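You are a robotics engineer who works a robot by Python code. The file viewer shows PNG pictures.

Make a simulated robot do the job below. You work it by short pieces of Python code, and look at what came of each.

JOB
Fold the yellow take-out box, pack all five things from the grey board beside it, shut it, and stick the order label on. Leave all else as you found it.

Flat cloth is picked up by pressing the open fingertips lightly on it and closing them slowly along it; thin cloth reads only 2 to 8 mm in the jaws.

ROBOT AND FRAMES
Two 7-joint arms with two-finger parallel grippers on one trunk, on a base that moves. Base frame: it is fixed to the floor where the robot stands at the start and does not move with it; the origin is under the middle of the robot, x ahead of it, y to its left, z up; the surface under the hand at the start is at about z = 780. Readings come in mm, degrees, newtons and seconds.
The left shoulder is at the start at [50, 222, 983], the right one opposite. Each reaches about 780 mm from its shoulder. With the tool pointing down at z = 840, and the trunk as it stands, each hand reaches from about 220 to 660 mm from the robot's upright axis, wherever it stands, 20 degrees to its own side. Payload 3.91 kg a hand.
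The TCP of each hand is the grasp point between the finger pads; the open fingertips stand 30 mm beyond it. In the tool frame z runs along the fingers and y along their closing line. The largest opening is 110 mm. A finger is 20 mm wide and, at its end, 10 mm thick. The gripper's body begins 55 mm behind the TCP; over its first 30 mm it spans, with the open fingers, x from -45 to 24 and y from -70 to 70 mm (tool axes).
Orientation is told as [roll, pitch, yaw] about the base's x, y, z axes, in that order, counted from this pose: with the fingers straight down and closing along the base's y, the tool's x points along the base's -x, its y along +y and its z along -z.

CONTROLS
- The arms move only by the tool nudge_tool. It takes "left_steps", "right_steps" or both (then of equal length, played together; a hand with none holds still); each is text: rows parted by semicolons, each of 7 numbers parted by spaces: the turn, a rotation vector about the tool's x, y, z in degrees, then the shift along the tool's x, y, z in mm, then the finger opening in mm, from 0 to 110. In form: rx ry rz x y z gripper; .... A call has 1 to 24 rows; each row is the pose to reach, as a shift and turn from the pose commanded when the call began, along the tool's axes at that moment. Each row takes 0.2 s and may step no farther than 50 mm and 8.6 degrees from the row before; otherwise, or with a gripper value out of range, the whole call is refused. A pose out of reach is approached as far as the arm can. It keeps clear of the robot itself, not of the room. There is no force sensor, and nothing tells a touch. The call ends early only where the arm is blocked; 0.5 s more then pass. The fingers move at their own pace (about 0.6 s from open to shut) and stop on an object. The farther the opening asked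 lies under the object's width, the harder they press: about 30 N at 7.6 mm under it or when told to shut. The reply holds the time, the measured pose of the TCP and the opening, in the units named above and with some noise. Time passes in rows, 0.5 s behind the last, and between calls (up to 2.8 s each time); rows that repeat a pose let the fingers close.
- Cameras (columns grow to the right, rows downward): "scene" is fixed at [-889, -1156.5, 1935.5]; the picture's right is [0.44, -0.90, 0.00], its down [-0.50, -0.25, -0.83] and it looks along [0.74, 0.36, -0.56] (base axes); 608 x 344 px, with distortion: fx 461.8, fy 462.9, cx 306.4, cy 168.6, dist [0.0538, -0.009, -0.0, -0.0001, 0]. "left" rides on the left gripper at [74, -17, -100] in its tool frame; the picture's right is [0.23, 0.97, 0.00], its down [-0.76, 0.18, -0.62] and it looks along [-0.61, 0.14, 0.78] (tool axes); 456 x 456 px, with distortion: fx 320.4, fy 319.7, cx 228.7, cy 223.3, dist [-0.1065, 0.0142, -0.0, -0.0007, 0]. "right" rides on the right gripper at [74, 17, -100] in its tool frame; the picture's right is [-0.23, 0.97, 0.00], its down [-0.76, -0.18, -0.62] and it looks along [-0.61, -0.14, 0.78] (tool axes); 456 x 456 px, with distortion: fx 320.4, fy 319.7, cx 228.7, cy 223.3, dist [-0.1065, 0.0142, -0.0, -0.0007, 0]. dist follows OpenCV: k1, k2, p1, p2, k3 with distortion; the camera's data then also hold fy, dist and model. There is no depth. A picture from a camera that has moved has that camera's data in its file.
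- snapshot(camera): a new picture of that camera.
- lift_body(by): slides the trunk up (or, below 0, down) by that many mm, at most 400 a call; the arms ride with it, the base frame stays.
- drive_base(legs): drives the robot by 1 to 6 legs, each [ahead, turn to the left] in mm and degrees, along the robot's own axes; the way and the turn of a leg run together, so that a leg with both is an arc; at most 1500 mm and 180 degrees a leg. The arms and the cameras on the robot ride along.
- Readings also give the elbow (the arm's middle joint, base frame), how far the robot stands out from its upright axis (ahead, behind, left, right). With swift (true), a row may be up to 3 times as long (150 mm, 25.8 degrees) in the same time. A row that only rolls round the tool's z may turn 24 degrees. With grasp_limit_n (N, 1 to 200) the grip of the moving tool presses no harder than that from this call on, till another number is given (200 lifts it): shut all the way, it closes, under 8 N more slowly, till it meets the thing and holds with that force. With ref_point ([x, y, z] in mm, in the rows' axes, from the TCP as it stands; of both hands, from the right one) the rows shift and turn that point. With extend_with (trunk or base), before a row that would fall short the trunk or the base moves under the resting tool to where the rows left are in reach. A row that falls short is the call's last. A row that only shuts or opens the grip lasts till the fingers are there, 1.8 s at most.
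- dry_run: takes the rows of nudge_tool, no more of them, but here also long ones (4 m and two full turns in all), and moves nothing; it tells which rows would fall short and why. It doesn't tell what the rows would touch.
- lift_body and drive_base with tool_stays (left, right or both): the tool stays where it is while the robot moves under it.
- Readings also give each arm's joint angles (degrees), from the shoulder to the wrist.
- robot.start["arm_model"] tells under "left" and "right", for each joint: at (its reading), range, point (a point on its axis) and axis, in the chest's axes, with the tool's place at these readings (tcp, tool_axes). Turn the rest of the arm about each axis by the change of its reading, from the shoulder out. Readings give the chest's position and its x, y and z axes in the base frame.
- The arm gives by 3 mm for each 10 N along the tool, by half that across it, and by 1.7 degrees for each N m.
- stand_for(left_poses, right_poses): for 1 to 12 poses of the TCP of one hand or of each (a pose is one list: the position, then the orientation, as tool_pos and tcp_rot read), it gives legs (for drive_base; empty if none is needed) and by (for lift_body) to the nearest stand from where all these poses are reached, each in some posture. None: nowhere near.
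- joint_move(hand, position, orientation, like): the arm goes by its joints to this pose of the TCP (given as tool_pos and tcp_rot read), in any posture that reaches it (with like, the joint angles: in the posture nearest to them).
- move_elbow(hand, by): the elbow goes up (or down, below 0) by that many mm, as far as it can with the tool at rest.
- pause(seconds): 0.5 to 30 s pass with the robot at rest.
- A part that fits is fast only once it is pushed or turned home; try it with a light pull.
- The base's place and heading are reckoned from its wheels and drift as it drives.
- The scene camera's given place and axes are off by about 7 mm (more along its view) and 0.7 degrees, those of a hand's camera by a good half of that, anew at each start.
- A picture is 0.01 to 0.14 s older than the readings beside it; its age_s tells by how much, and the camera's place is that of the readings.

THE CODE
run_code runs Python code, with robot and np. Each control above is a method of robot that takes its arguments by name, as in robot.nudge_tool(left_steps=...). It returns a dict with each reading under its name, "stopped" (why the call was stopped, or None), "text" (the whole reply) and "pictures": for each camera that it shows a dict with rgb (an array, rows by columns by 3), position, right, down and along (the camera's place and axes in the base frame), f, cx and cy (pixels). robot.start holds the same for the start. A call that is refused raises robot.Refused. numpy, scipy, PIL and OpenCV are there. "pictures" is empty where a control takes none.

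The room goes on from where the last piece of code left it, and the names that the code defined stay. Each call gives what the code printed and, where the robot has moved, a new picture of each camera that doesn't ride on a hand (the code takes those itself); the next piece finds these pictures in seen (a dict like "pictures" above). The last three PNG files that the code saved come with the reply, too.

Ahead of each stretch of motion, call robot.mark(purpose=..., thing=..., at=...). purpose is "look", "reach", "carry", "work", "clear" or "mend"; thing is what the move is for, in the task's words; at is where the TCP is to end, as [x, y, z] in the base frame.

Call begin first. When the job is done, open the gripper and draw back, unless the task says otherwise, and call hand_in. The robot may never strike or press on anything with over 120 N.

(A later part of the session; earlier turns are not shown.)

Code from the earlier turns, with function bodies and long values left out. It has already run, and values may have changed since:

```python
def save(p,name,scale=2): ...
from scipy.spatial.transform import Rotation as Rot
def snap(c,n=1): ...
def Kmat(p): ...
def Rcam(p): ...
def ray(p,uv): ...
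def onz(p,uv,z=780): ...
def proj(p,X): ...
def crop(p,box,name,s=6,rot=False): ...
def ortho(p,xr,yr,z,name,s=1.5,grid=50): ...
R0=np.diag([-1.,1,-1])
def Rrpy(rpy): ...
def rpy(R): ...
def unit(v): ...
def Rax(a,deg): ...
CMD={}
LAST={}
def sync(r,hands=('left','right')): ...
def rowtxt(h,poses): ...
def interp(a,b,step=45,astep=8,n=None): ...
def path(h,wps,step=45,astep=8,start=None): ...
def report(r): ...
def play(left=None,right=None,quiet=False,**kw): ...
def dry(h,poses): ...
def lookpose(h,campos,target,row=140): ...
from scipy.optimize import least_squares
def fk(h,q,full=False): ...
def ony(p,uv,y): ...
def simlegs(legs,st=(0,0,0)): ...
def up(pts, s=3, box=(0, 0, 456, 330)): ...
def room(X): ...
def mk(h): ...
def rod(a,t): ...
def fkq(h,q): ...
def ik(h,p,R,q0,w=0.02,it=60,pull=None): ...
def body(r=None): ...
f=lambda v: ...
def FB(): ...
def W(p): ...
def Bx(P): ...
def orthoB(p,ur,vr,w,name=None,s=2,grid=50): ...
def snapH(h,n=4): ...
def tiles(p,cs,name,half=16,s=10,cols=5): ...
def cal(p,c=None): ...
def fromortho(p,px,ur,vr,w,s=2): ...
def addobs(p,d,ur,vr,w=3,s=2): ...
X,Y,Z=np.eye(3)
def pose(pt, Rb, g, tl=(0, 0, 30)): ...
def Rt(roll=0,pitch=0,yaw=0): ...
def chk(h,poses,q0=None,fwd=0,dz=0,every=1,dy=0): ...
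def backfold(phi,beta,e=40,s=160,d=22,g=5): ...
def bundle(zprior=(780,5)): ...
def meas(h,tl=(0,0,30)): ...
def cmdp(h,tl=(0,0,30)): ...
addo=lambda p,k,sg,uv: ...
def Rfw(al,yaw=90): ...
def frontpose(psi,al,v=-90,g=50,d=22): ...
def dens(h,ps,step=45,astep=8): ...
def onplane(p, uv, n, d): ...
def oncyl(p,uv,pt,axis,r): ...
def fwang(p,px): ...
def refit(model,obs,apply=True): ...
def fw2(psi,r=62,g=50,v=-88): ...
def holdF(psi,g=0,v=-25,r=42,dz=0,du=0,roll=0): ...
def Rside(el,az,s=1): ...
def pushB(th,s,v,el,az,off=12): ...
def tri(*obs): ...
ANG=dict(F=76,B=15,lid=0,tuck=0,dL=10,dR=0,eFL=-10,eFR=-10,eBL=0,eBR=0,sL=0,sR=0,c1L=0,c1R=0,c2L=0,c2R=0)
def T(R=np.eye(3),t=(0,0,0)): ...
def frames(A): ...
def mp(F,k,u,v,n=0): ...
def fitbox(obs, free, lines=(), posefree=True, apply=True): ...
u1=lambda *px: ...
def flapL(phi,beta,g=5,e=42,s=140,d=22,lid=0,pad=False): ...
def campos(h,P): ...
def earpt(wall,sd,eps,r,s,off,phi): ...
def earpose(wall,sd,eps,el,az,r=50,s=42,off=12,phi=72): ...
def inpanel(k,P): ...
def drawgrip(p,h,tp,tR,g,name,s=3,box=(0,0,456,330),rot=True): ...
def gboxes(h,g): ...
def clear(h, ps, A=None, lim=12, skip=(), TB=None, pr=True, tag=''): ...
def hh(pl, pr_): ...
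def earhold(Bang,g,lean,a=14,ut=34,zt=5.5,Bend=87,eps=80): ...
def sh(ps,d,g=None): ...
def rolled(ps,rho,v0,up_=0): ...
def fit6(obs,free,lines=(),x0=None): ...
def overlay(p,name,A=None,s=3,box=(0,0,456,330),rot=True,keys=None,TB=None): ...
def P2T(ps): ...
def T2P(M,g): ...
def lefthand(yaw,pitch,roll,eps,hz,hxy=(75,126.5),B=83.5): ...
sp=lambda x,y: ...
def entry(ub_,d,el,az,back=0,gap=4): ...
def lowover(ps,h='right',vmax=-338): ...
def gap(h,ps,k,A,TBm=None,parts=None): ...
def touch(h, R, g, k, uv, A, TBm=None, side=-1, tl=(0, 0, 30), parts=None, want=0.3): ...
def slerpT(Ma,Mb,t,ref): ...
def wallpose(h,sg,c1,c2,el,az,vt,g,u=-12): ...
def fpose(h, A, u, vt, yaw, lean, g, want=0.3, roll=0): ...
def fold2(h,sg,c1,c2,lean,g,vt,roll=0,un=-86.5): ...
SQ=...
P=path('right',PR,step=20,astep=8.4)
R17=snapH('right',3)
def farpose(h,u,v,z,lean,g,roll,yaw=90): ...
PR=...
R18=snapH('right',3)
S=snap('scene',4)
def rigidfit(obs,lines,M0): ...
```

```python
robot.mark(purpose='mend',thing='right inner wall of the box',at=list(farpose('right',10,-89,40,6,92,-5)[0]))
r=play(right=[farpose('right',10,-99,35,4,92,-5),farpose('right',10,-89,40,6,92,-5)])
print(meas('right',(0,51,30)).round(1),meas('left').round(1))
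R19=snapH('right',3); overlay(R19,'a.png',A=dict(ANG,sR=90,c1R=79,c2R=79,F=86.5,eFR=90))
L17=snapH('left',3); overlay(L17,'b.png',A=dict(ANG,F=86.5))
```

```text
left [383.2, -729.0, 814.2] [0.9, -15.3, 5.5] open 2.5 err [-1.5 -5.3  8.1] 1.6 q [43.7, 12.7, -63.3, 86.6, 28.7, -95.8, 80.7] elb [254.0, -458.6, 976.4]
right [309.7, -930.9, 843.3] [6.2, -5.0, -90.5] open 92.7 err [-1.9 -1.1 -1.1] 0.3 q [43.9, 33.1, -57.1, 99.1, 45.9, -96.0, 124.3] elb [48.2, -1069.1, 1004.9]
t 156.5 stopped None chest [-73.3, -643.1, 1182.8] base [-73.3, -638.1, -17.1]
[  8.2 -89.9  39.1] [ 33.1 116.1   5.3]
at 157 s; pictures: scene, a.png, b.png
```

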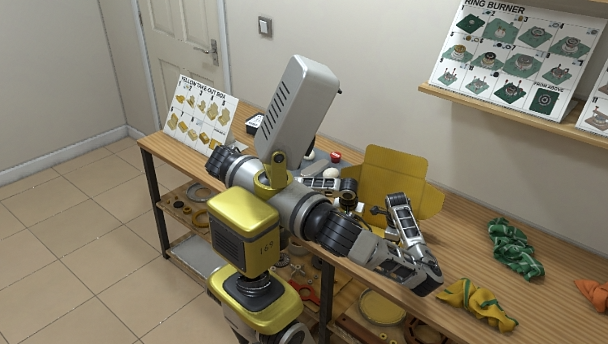

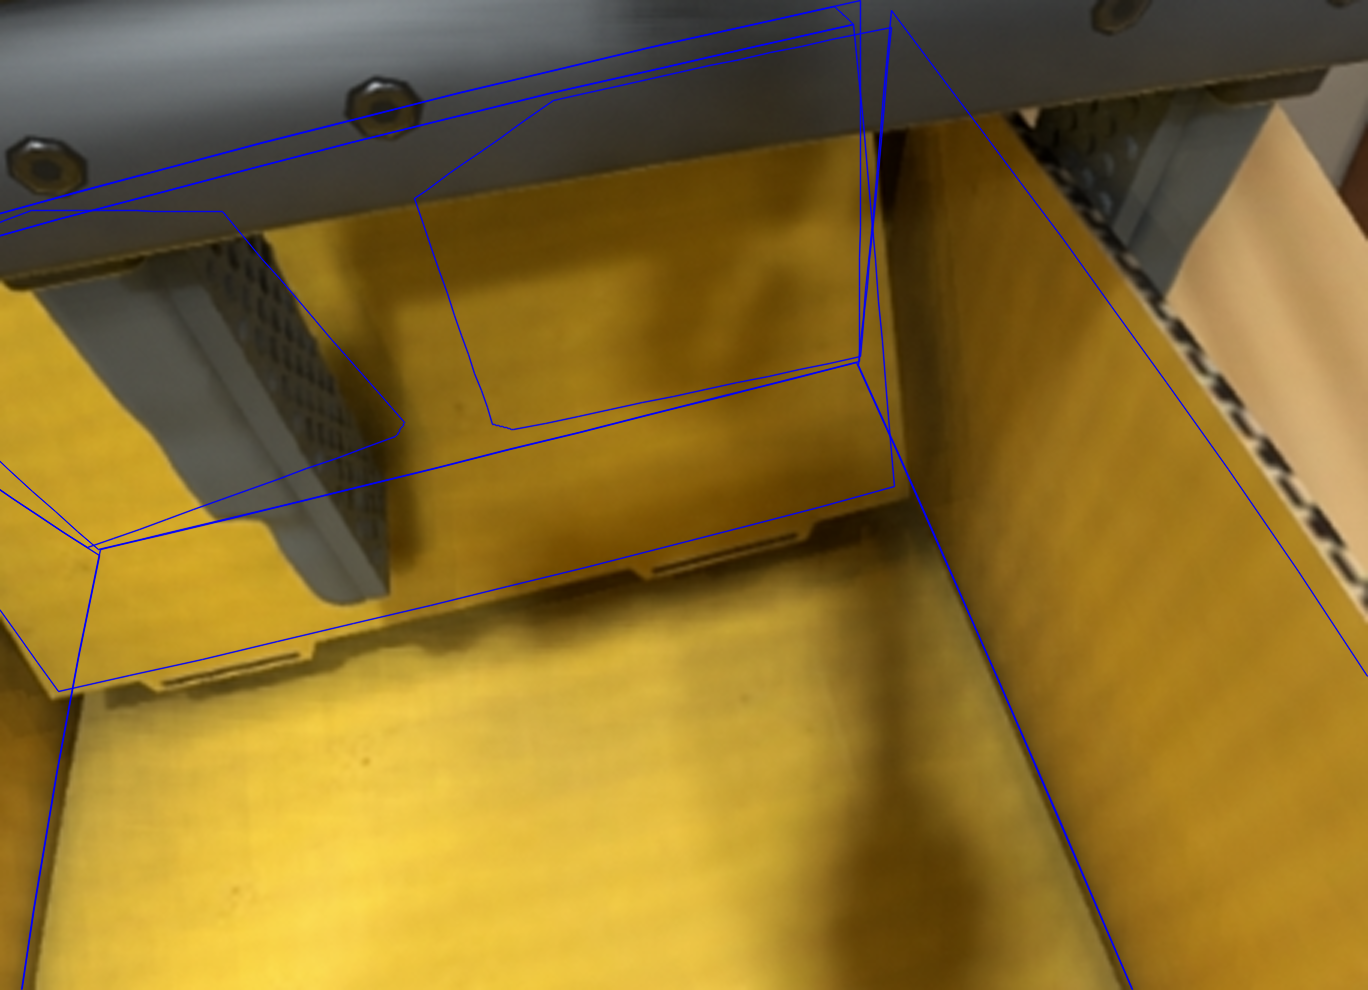

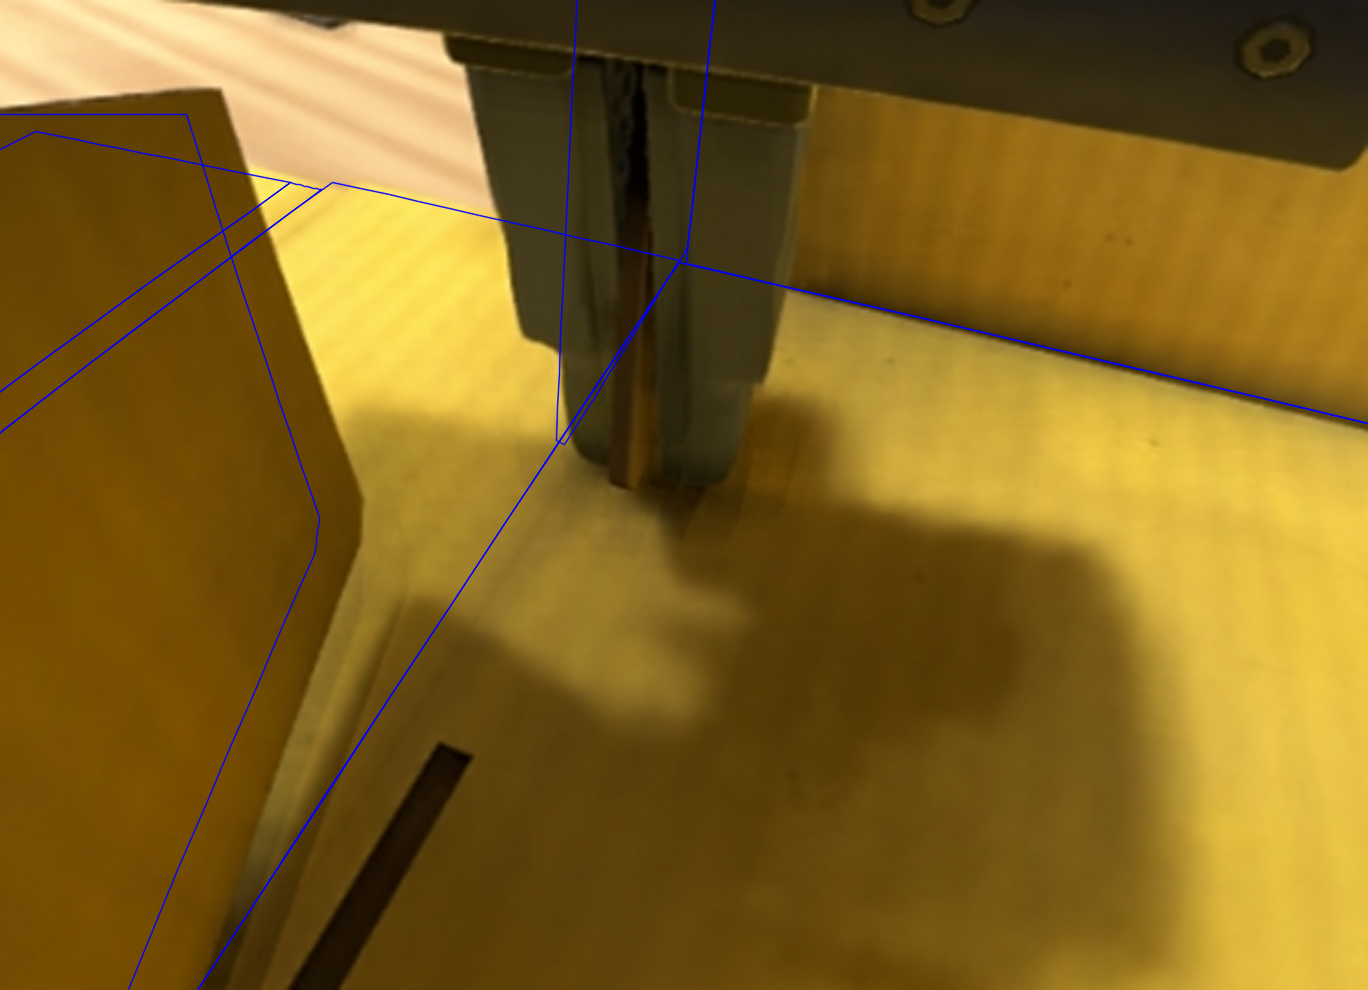

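```python
ANG.update(sR=90,c1R=79,c2R=79,F=86.5,eFR=90)
obs=[(L17,u1(456,750),'base',(-26.5,122.5,1.5)),(L17,u1(620,487),'eBL',(85,198,0)),(R19,u1(908,496),'c2R',(-75.2,-298,-1.5)),(R19,u1(53,699),'c2R',(75.2,-298,-1.5)),(L17,u1(220,89),'eFL',(-145,201.5,1.5)),(L17,u1(363,502),'eFL',(-88,201.5,1.5))]
lines=[(L17,u1(1360,428),'base',(80,100,1.5),(80,-100,1.5)),(L17,u1(792,291),'base',(80,100,1.5),(80,-100,1.5)),(L17,u1(313,988),'base',(0,122.5,1.5),(-50,122.5,1.5)),
(R19,u1(1126,985),'base',(-80,100,1.5),(-80,-100,1.5)),(R19,u1(37,985),'base',(80,100,1.5),(80,-100,1.5)),(R19,u1(1010,118),'F',(-162.5,100,1.5),(-162.5,-100,1.5)),(R19,u1(1366,620),'F',(-162.5,100,1.5),(-162.5,-100,1.5))]
fitbox(obs,['B','eBL','c2R','F','eFL'],lines)
print(meas('left').round(1),cmdp('left').round(1),meas('right',(0,51,30)).round(1),meas('right',(0,-46,30)).round(1))
overlay(L17,'b.png')
```

```text
shift [-0.8 -5.4 -0.6] sd [0.4 0.7 0.3] {'B': (85.1, 1.2), 'eBL': (97.1, 1.0), 'c2R': (72.7, 1.1), 'F': (83.4, 0.6), 'eFL': (75.9, 1.0)} max res 1.2
[ 32.7 121.8   5.3] [ 33.4 127.4  -3. ] [  9.8 -84.5  39.1] [-86.7 -86.6  28.6]
at 157 s; pictures: b.png
```

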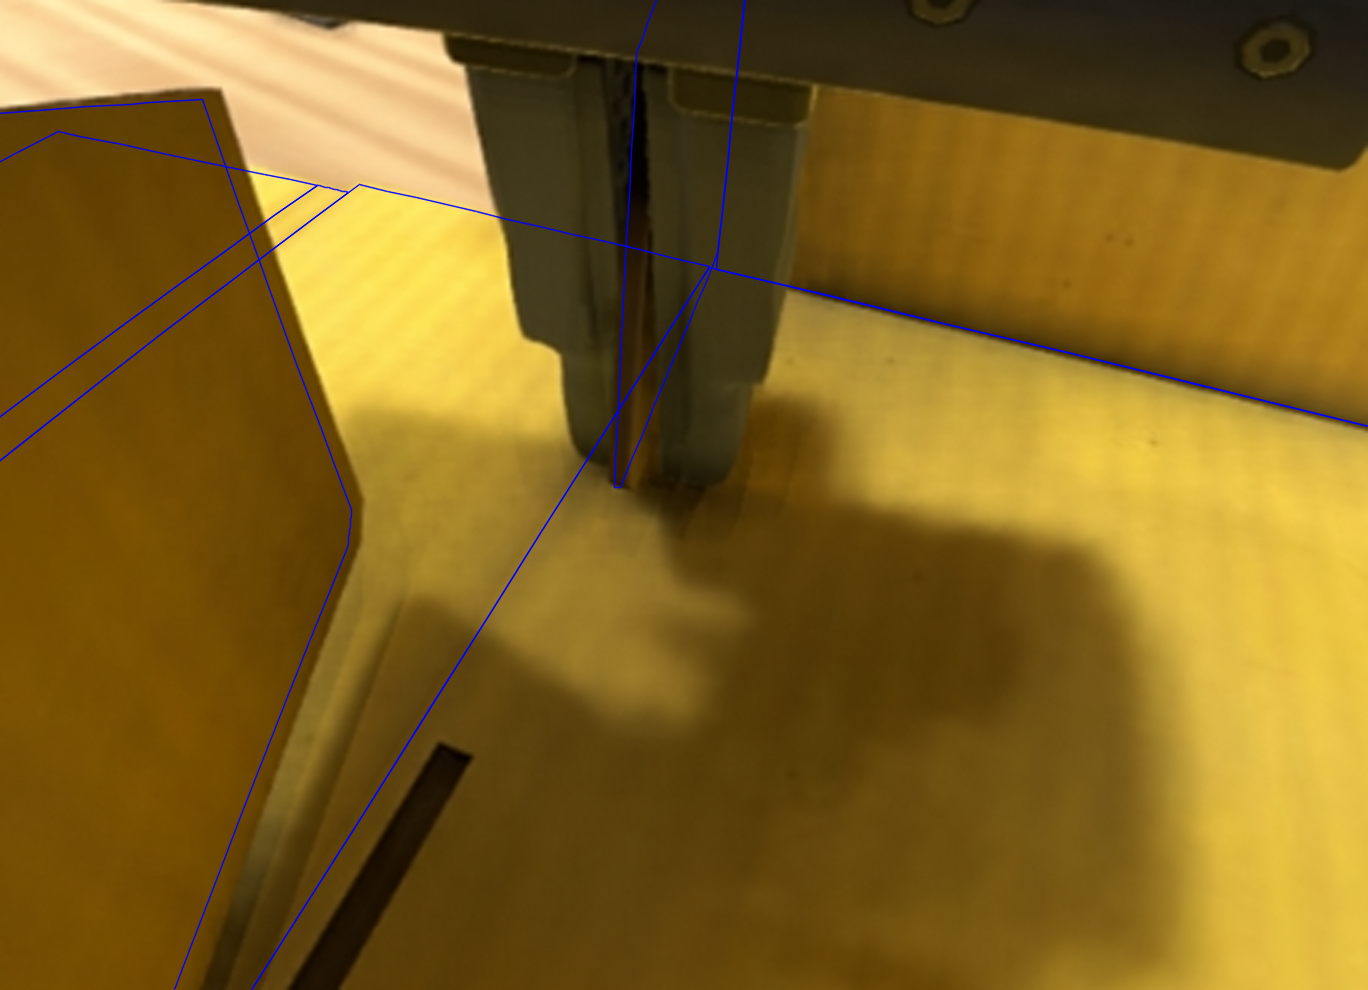

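```python
Lact=sh(CMD['left'],(-0.5,-5.3,8.5))
def aboutB(ps,a,g):
    Q=Rax(Y,a); hp=np.array([81.5,0,1.5]); return [W(hp+Q@(Bx(ps[0])-hp)),FB()@Q@FB().T@ps[1],g]
robot.mark(purpose='mend',thing='back wall of the box',at=list(Lact[0]))
r=play(left=[Lact,[Lact[0],Lact[1],9],aboutB(Lact,6.5,9),aboutB(Lact,6.5,0)],quiet=True)
print(LAST['left_opening'],meas('left').round(1))
assert LAST['left_opening']<3.6
Rq=farpose('right',13,-86,38,0,92,-5)
print(Bx(Rq[0]+Rq[1]@[0,-46,30]).round(1))
r=play(left=[aboutB(Lact,3,0),Lact,sh(Lact,(0,0,-8))],right=interp(CMD['right'],Rq,n=2))
print(meas('left').round(1),meas('right',(0,51,30)).round(1),meas('right',(0,-46,30)).round(1))
R20=snapH('right',3); overlay(R20,'a.png',A=dict(ANG,F=89.5,B=89.5))
L18=snapH('left',3); overlay(L18,'b.png',A=dict(ANG,F=89.5,B=89.5))
```

```text
2.7 [ 33.1 120.9  11.2]
[-84. -86.  38.]
left [382.8, -729.3, 813.2] [0.6, -13.6, 5.5] open 3.1 err [-1.3 -0.3  6.6] 1.1 q [44.4, 12.7, -63.4, 85.8, 31.0, -95.6, 80.4] elb [257.3, -460.7, 976.7]
right [314.1, -931.2, 847.8] [0.4, -4.9, -91.1] open 92.4 err [-1.8  0.2 -0.1] 0.4 q [46.7, 30.0, -56.9, 93.2, 49.4, -100.5, 122.8] elb [64.6, -1054.7, 1006.0]
t 163.9 stopped None chest [-74.0, -641.5, 1181.3] base [-73.4, -638.0, -17.1]
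[ 31.5 121.2   4. ] [ 11.4 -85.7  38.3] [-85.6 -86.   37.6]
at 164 s; pictures: scene, a.png, b.png
```

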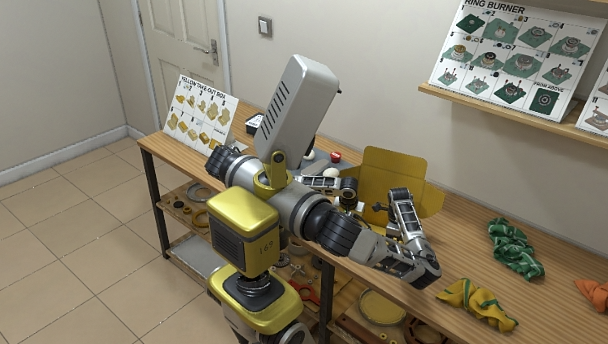

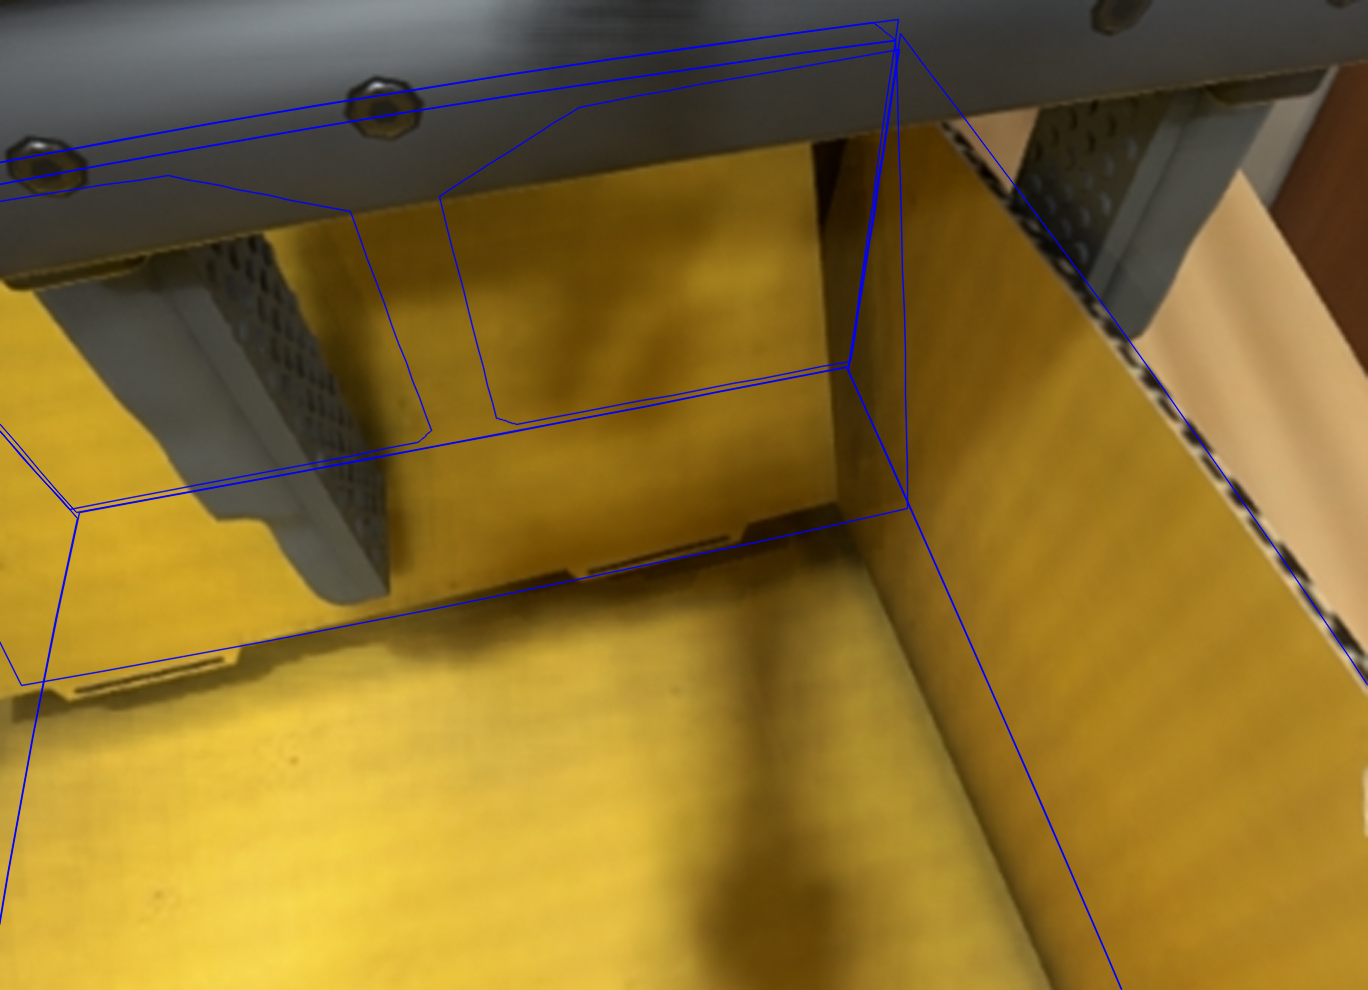

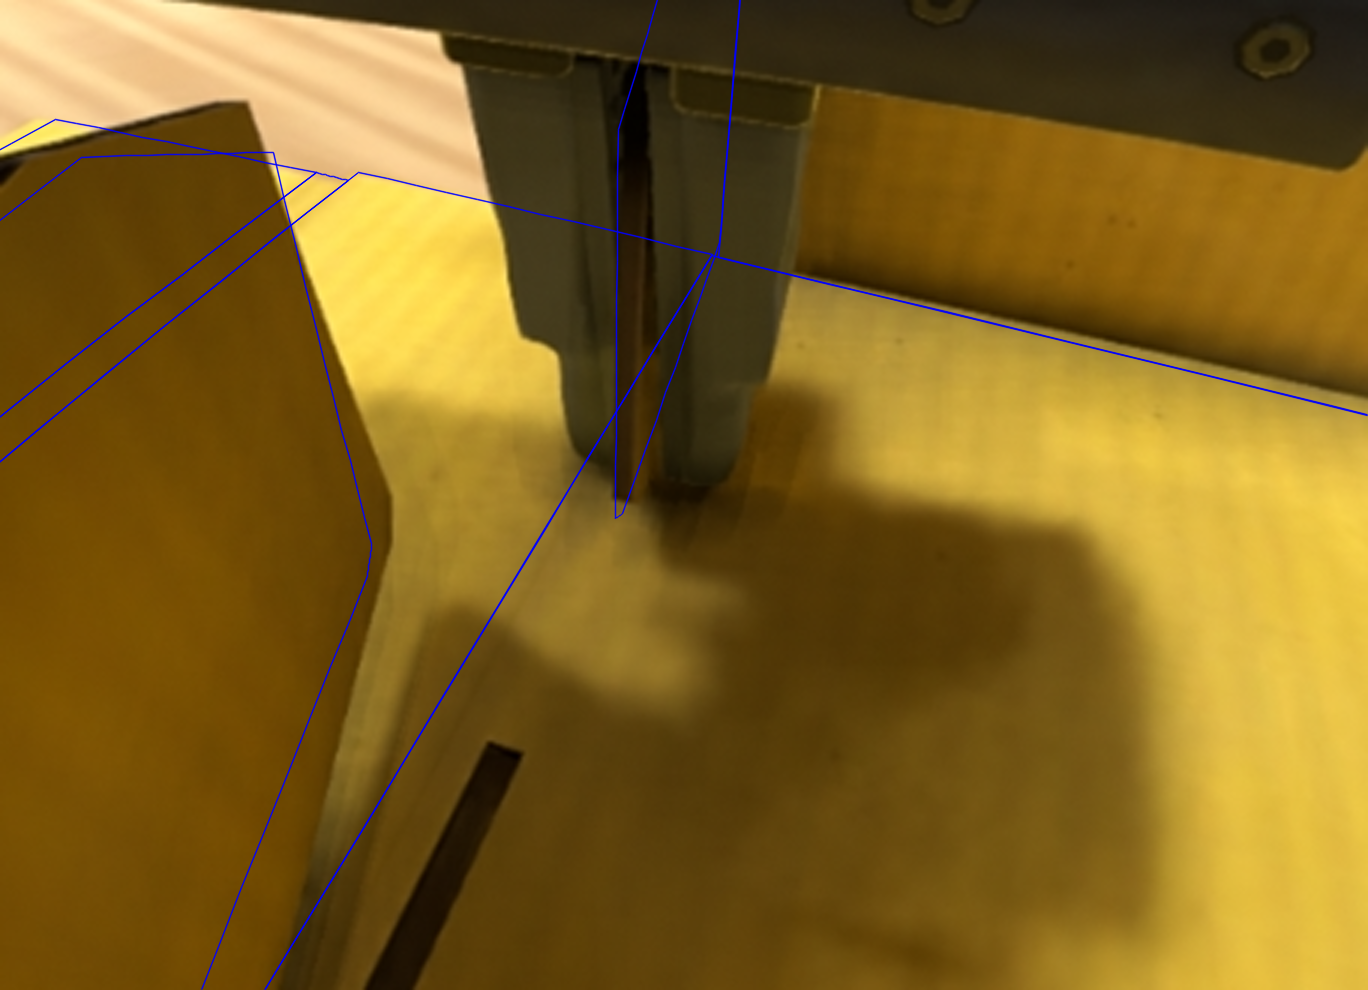

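```python
obs=[(L18,u1(505,748),'base',(-26.5,122.5,1.5)),(L18,u1(620,499),'eBL',(85,198,0)),(R20,u1(837,503),'c2R',(-75.2,-298,-1.5)),(R20,u1(68,700),'c2R',(56.8,-301,-1.5)),(R20,u1(575,579),'c2R',(-28.9,-301,-1.5)),(L18,u1(247,101),'eFL',(-145,201.5,1.5)),(L18,u1(392,499),'eFL',(-88,201.5,1.5))]
lines=[(L18,u1(1360,397),'base',(80,100,1.5),(80,-100,1.5)),(L18,u1(795,275),'base',(80,100,1.5),(80,-100,1.5)),(L18,u1(388,988),'base',(0,122.5,1.5),(-50,122.5,1.5)),
(R20,u1(1052,985),'base',(-80,100,1.5),(-80,-100,1.5)),(R20,u1(862,560),'base',(-80,100,1.5),(-80,-100,1.5)),(R20,u1(940,126),'F',(-162.5,100,1.5),(-162.5,-100,1.5)),(R20,u1(1366,682),'F',(-162.5,100,1.5),(-162.5,-100,1.5)),(R20,u1(811,144),'c2R',(-78,-219.5,-1.5),(-75.2,-298,-1.5))]
fitbox(obs,['B','eBL','c2R','F','eFL','sR'],lines)
print(meas('left').round(1),cmdp('left').round(1),meas('right',(0,51,30)).round(1),meas('right',(0,-46,30)).round(1))
overlay(R20,'a.png'); crop(R20,(100,220,230,310),'b.png',s=9,rot=True)
S=snap('scene',6); crop(S,(360,170,460,270),'c.png',s=10)
```

```text
shift [ 7.7 -3.3  2.7] sd [0.4 0.7 0.2] {'B': (88.8, 1.3), 'eBL': (94.0, 1.1), 'c2R': (72.5, 1.2), 'F': (81.9, 0.7), 'eFL': (75.8, 1.0), 'sR': (91.4, 1.3)} max res 1.9
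[ 29.7 123.2   4. ] [ 31.1 124.   -2.5] [ -0.2 -82.5  38.3] [-97.1 -78.1  37.6]
at 164 s; pictures: a.png, b.png, c.png
```

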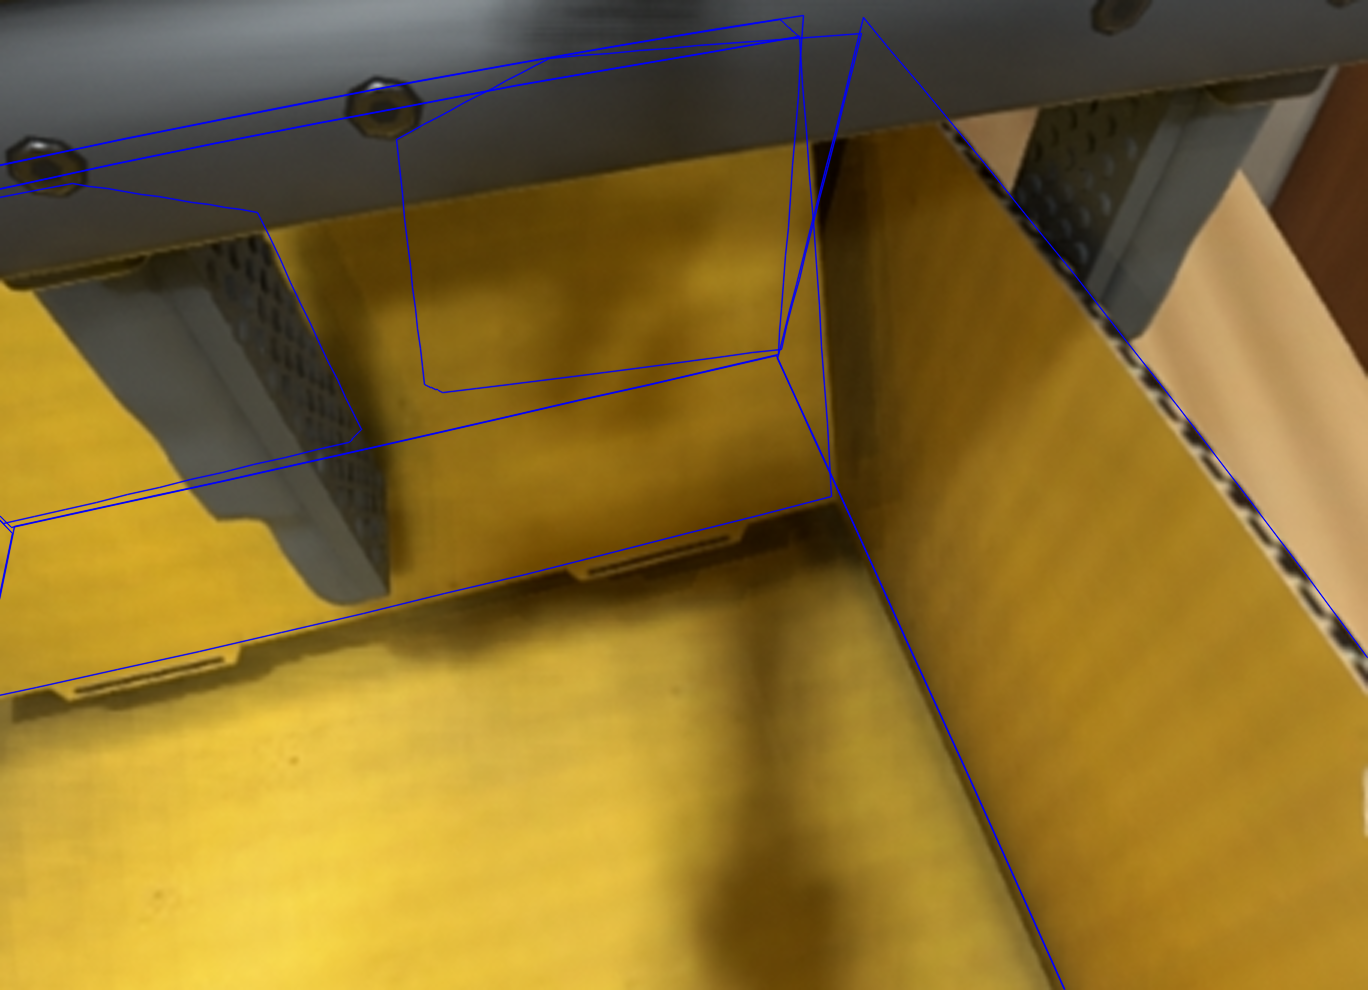

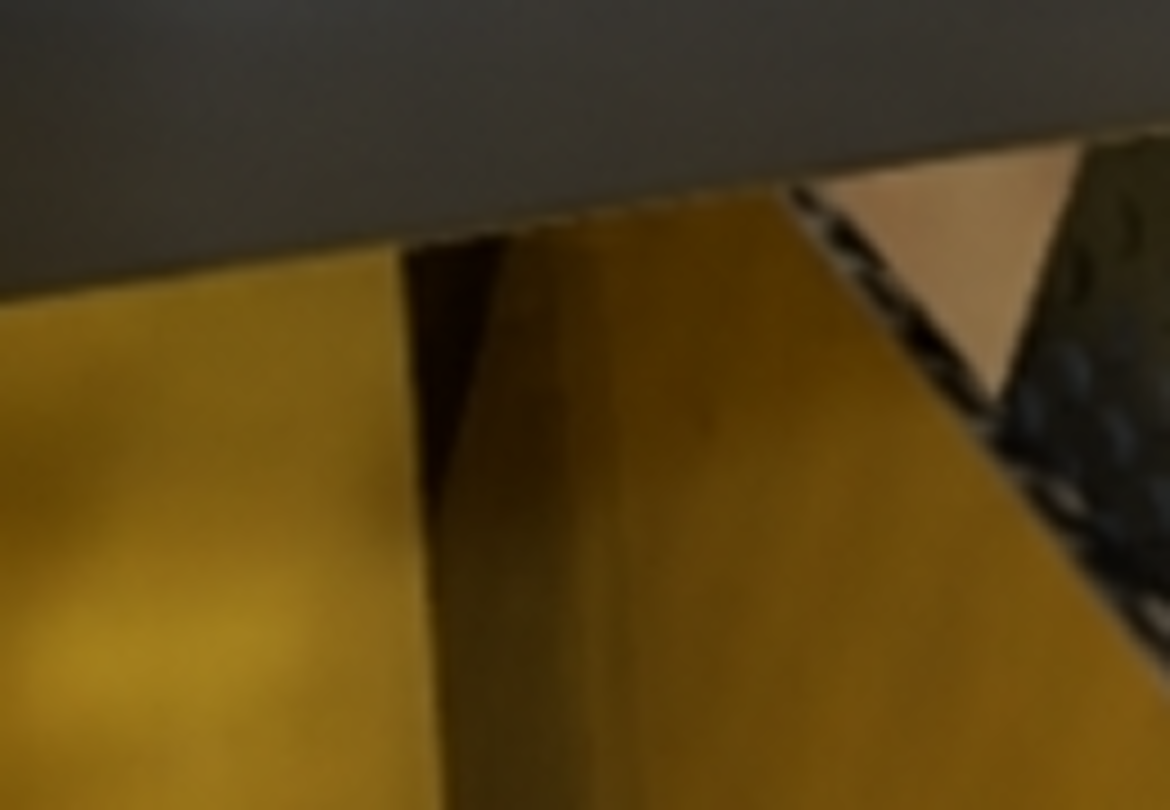

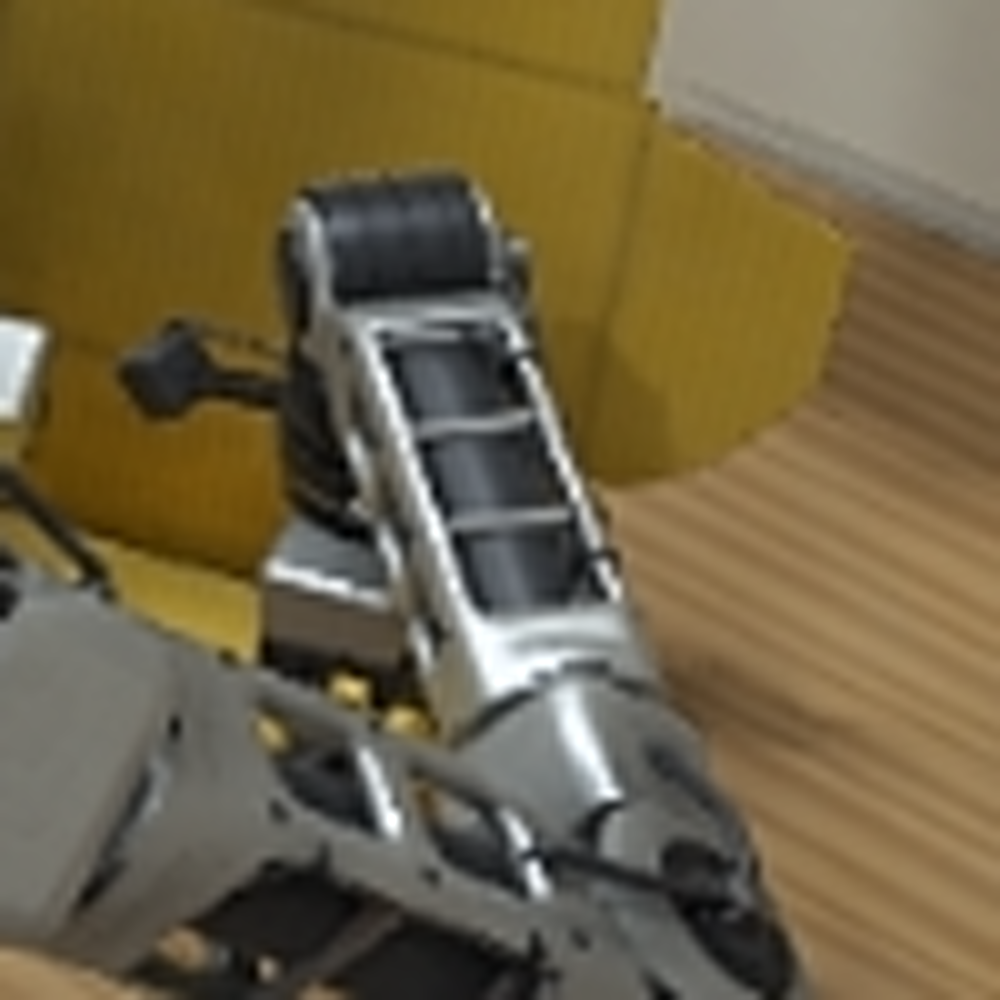

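```python
robot.mark(purpose='work',thing='right inner wall of the box',at=list(farpose('right',14,-111,32,0,92,-5)[0]))
r=play(left=[sh(CMD['left'],(0,0,-2))],right=[farpose('right',8,-82,39,0,92,-5),farpose('right',14.5,-84,39,0,92,-5),farpose('right',14.5,-90,37,0,92,-5),farpose('right',14.5,-96,35,0,92,-5)])
print(meas('left').round(1),meas('right',(0,51,30)).round(1),meas('right',(0,-46,30)).round(1))
R21=snapH('right',3); overlay(R21,'a.png',A=dict(ANG,F=89.5,c1R=82,c2R=81,sR=90))
```

```text
left [382.9, -729.6, 813.1] [0.6, -13.7, 5.6] open 3.1 err [-1.2 -0.6  8.5] 1.0 q [44.4, 12.6, -63.4, 85.7, 30.8, -95.6, 80.5] elb [261.2, -462.8, 977.5]
right [328.0, -947.4, 844.9] [0.2, -5.0, -88.5] open 92.5 err [-1.3 -0.8  0. ] 0.2 q [48.2, 29.7, -57.0, 88.5, 49.6, -98.8, 117.0] elb [68.2, -1056.7, 1013.2]
t 165.2 stopped None chest [-74.3, -641.4, 1181.1] base [-73.3, -638.1, -17.1]
[ 29.8 123.    4. ] [ 13.3 -96.8  35.2] [-83.7 -96.8  34.9]
at 165 s; pictures: scene, a.png
```

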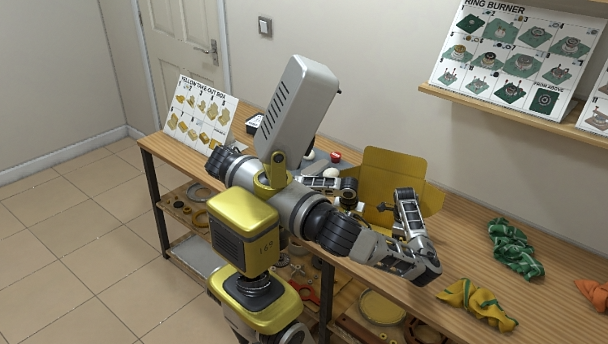

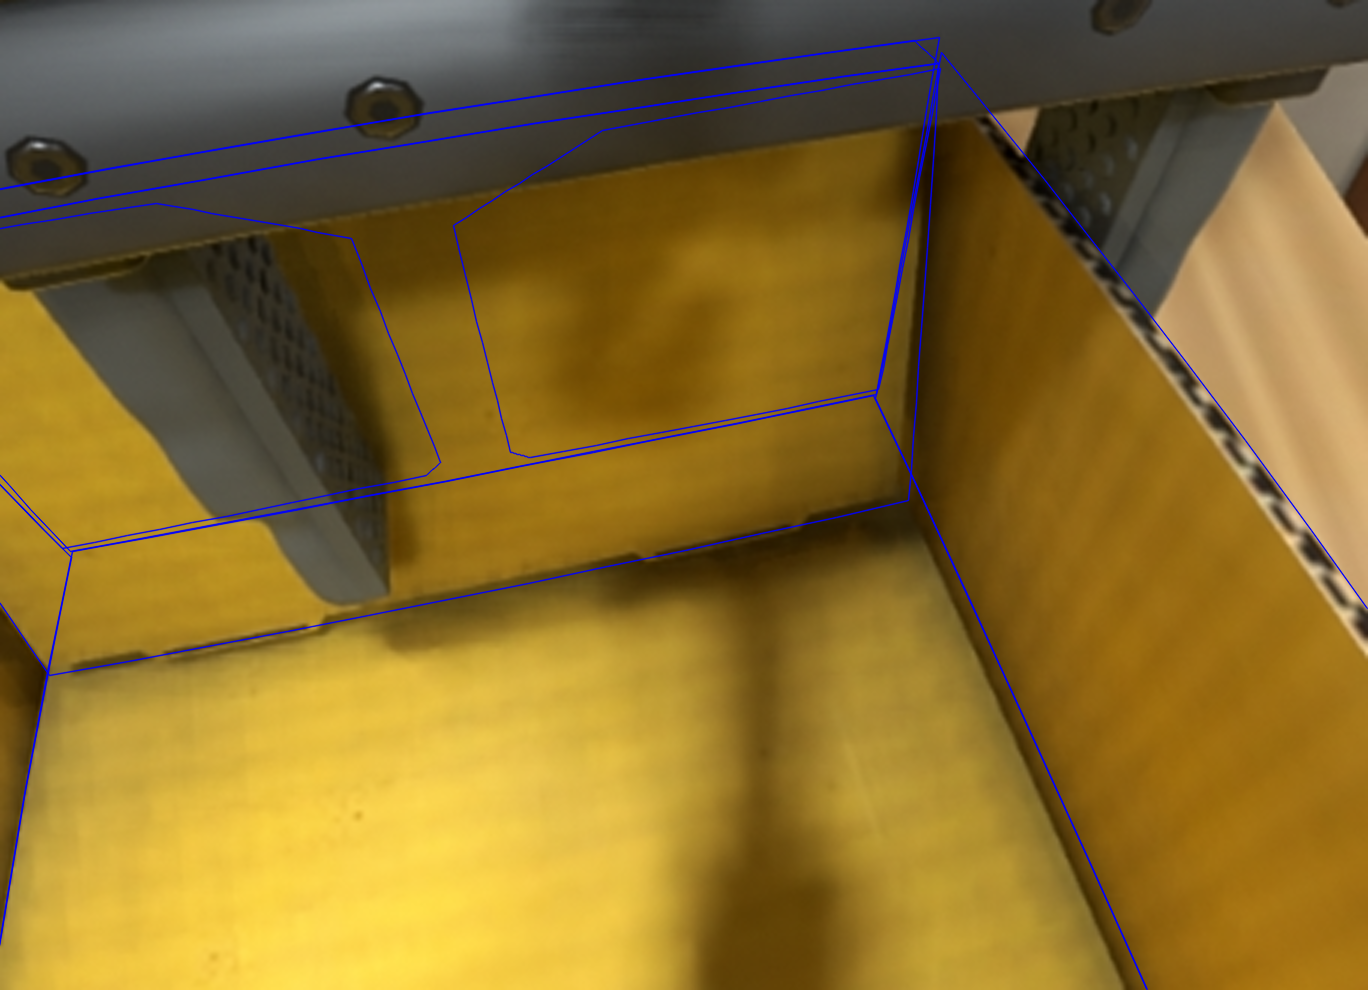

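```python
r=play(right=[farpose('right',14.5,-101,33.5,0,92,-5),farpose('right',14.5,-106,32.5,0,92,-5)],quiet=True)
e=meas('right',(0,51,30))-cmdp('right',(0,51,30)); print(e.round(1))
if e[1]<2.5:
    r=play(right=[farpose('right',14.5,-111,32,0,92,-4)]); e=meas('right',(0,51,30))-cmdp('right',(0,51,30)); print(e.round(1))
print(meas('left').round(1),meas('right',(0,51,30)).round(1),meas('right',(0,-46,30)).round(1))
R22=snapH('right',4); crop(R22,(0,0,456,330),'a.png',s=3,rot=True)
crop(R22,(130,130,330,230),'b.png',s=7,rot=True)
crop(R22,(330,100,456,200),'c.png',s=8,rot=True)
```

```text
[-0.8  1.2 -0.1]
left [382.1, -729.7, 814.1] [0.5, -13.7, 5.6] open 2.8 err [-2.  -0.7  9.5] 1.1 q [44.4, 12.6, -63.4, 85.6, 30.8, -95.5, 80.4] elb [261.2, -462.8, 977.5]
right [327.6, -959.7, 841.6] [-0.1, -3.5, -87.7] open 92.5 err [-2.1  2.4 -0.3] 1.0 q [47.8, 31.2, -55.8, 87.4, 51.2, -97.3, 113.8] elb [64.5, -1063.5, 1013.8]
t 166.7 stopped None chest [-74.3, -641.2, 1181.1] base [-73.3, -638.0, -17.1]
[-2.   3.4 -0.4]
[ 29.  122.8   5. ] [  12.5 -107.6   31.6] [ -84.5 -108.9   31.7]
at 167 s; pictures: scene, a.png, b.png, c.png
```

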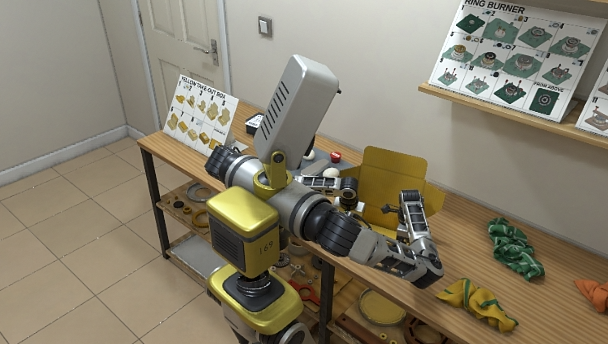

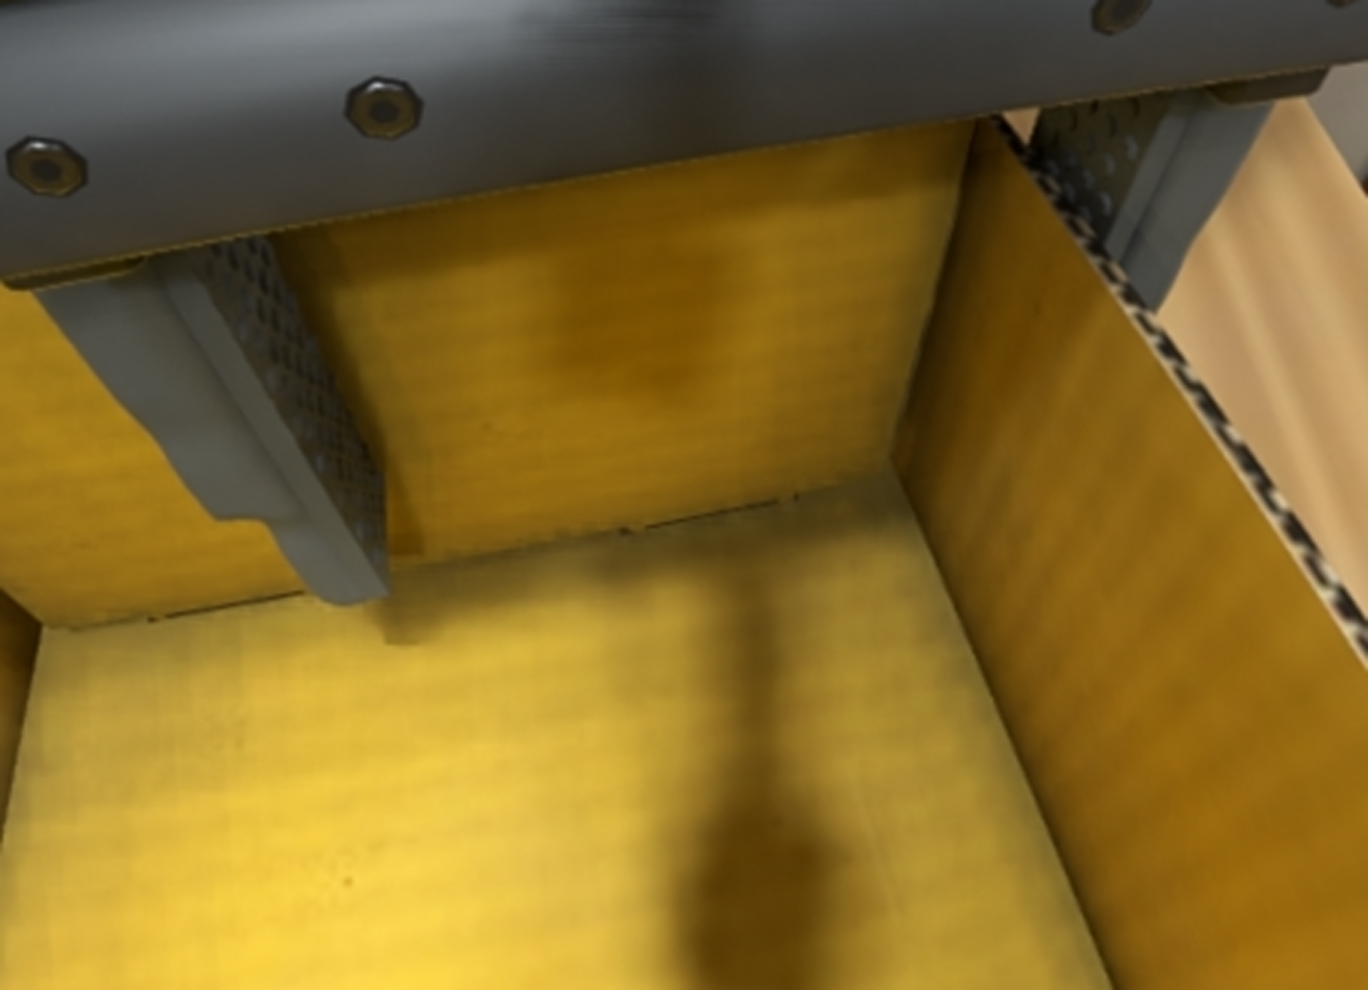

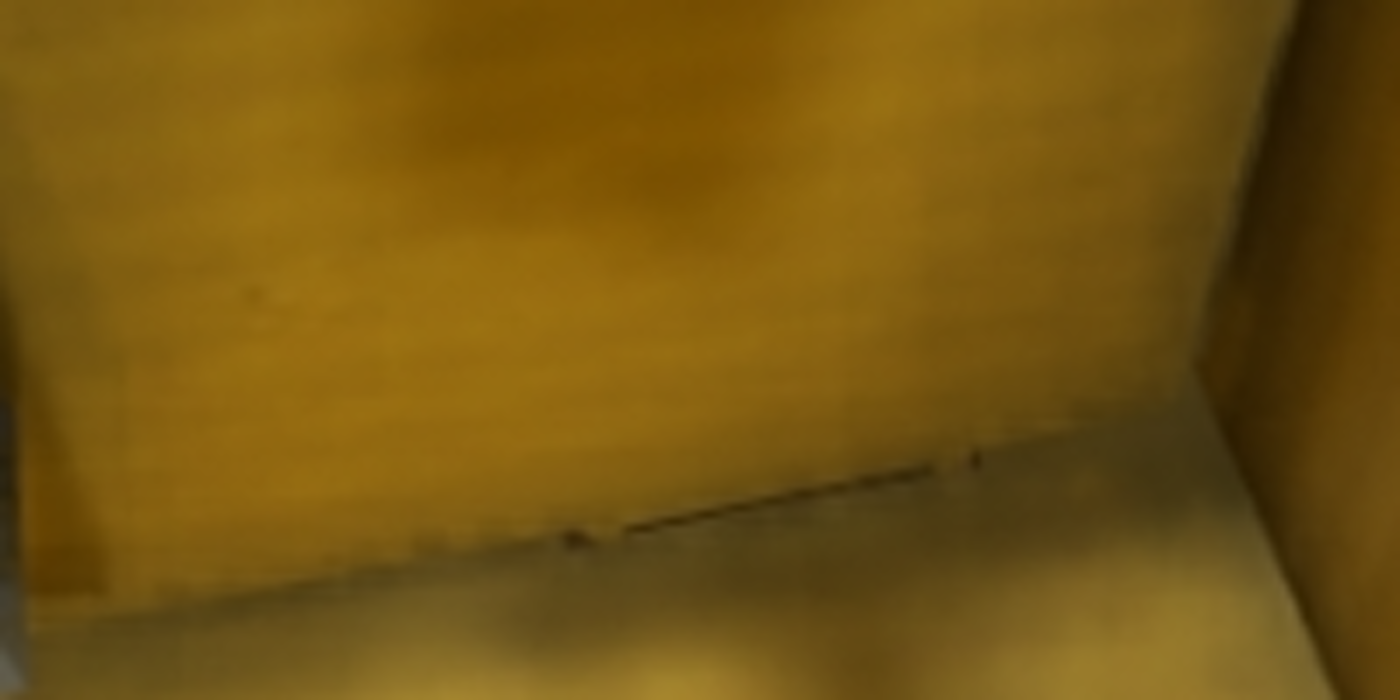

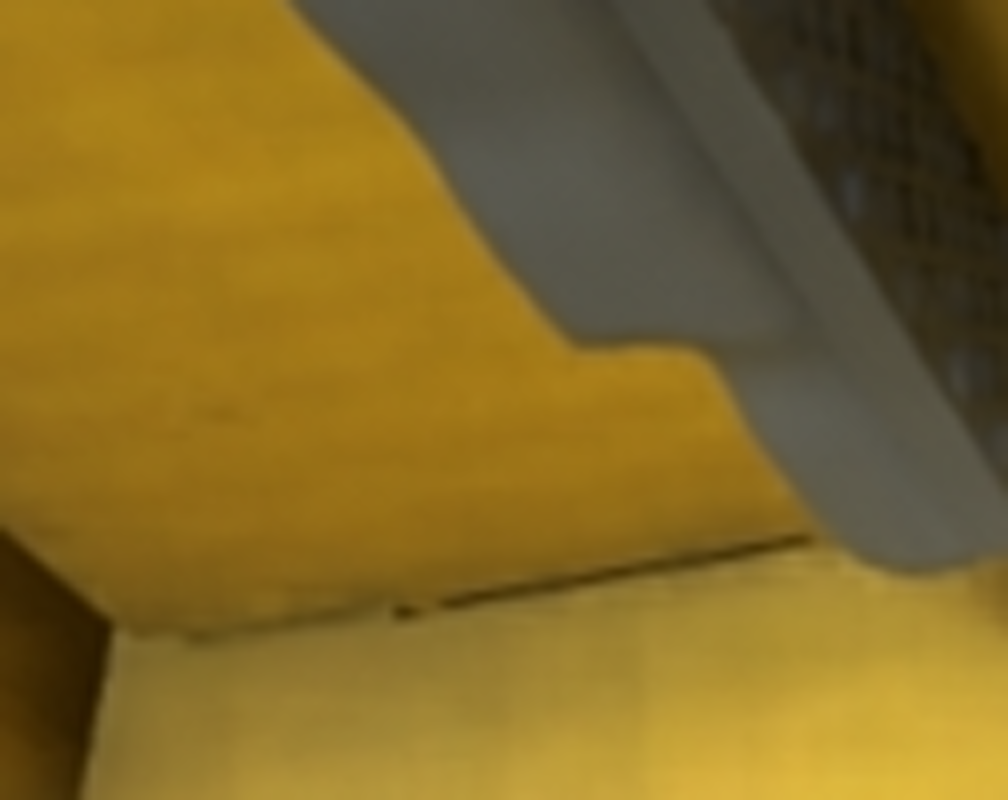

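```python
print(LAST['text'])
for px in ((891,463),(40,626),(1113,985),(0,850),(628,531),(795,496),(153,620)): print(px,Bx(onz(cal(R22),u1(*px),783)).round(1))
```

```text
time_s: 166.7
left_tool_pos: [382.1, -729.7, 814.1]
left_tcp_rot: [0.5, -13.7, 5.6]
left_opening: 2.8
left_joint angles: [44.4, 12.6, -63.4, 85.6, 30.8, -95.5, 80.4]
left_elbow: [261.2, -462.8, 977.5]
right_tool_pos: [327.6, -959.7, 841.6]
right_tcp_rot: [-0.1, -3.5, -87.7]
right_opening: 92.5
right_joint angles: [47.8, 31.2, -55.8, 87.4, 51.2, -97.3, 113.8]
right_elbow: [64.5, -1063.5, 1013.8]
right joints allow a turn about the tool's z of: [110.0, -290.0]
trunk travel left (down, up): [-424.0, 59.0]
robot x, y, heading: [-73.3, -638.0, -17.1]
stands out: [537.0, 293.0, 338.0, 436.0]
chest position: [-74.3, -641.2, 1181.1]
chest axes: [[0.9565, -0.2917, 0.0018], [0.2917, 0.9565, -0.0004], [-0.0016, 0.0009, 1.0]]
(891, 463) [[ -78.9 -119.3    3. ]]
(40, 626) [[  79.7 -118.6    3. ]]
(1113, 985) [[-79.3 -29.6   3. ]]
(0, 850) [[ 79.1 -79.9   3. ]]
(628, 531) [[ -27.4 -116.2    3. ]]
(795, 496) [[ -58.9 -116.5    3. ]]
(153, 620) [[  58.4 -116.     3. ]]
at 167 s; pictures: none, as the robot has not moved
```

```python
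def top(h,z,g=76,v=123,lean=0,u=0):
    s=1 if h=='left' else -1
    return pose((u,s*v,z),Rax(Z,s*90)@Rax(X,-s*lean)@R0,g)
P=path('right',[farpose('right',13,-102,36,0,98,-4),farpose('right',13,-101,70,0,98,-2),farpose('right',16,-104,100,0,96,0),top('right',99,80,122)])
robot.mark(purpose='work',thing='top of the right double wall',at=list(top('right',82)[0]))
r=play(right=P)
R23=snapH('right',4); overlay(R23,'a.png',A=dict(ANG,F=88,c1R=90,c2R=90,sR=90),keys=('c1R','c2R','F','base'))
crop(R23,(100,120,400,260),'b.png',s=4.5,rot=True)
```

```text
left [385.3, -730.9, 814.5] [1.1, -14.4, 6.6] open 3.9 err [ 1.2 -1.9  9.9] 1.2 q [44.5, 12.2, -63.5, 85.1, 30.1, -95.7, 81.4] elb [260.1, -463.0, 976.6]
right [362.7, -977.9, 909.4] [-0.4, -0.3, -88.2] open 80.4 err [-3.8 -3.7  0.4] 0.6 q [57.1, 28.7, -52.3, 79.8, 57.5, -103.1, 109.0] elb [93.6, -1061.2, 1045.4]
t 168.2 stopped None chest [-74.3, -641.9, 1181.7] base [-73.3, -638.1, -17.1]
at 168 s; pictures: scene, a.png, b.png
```

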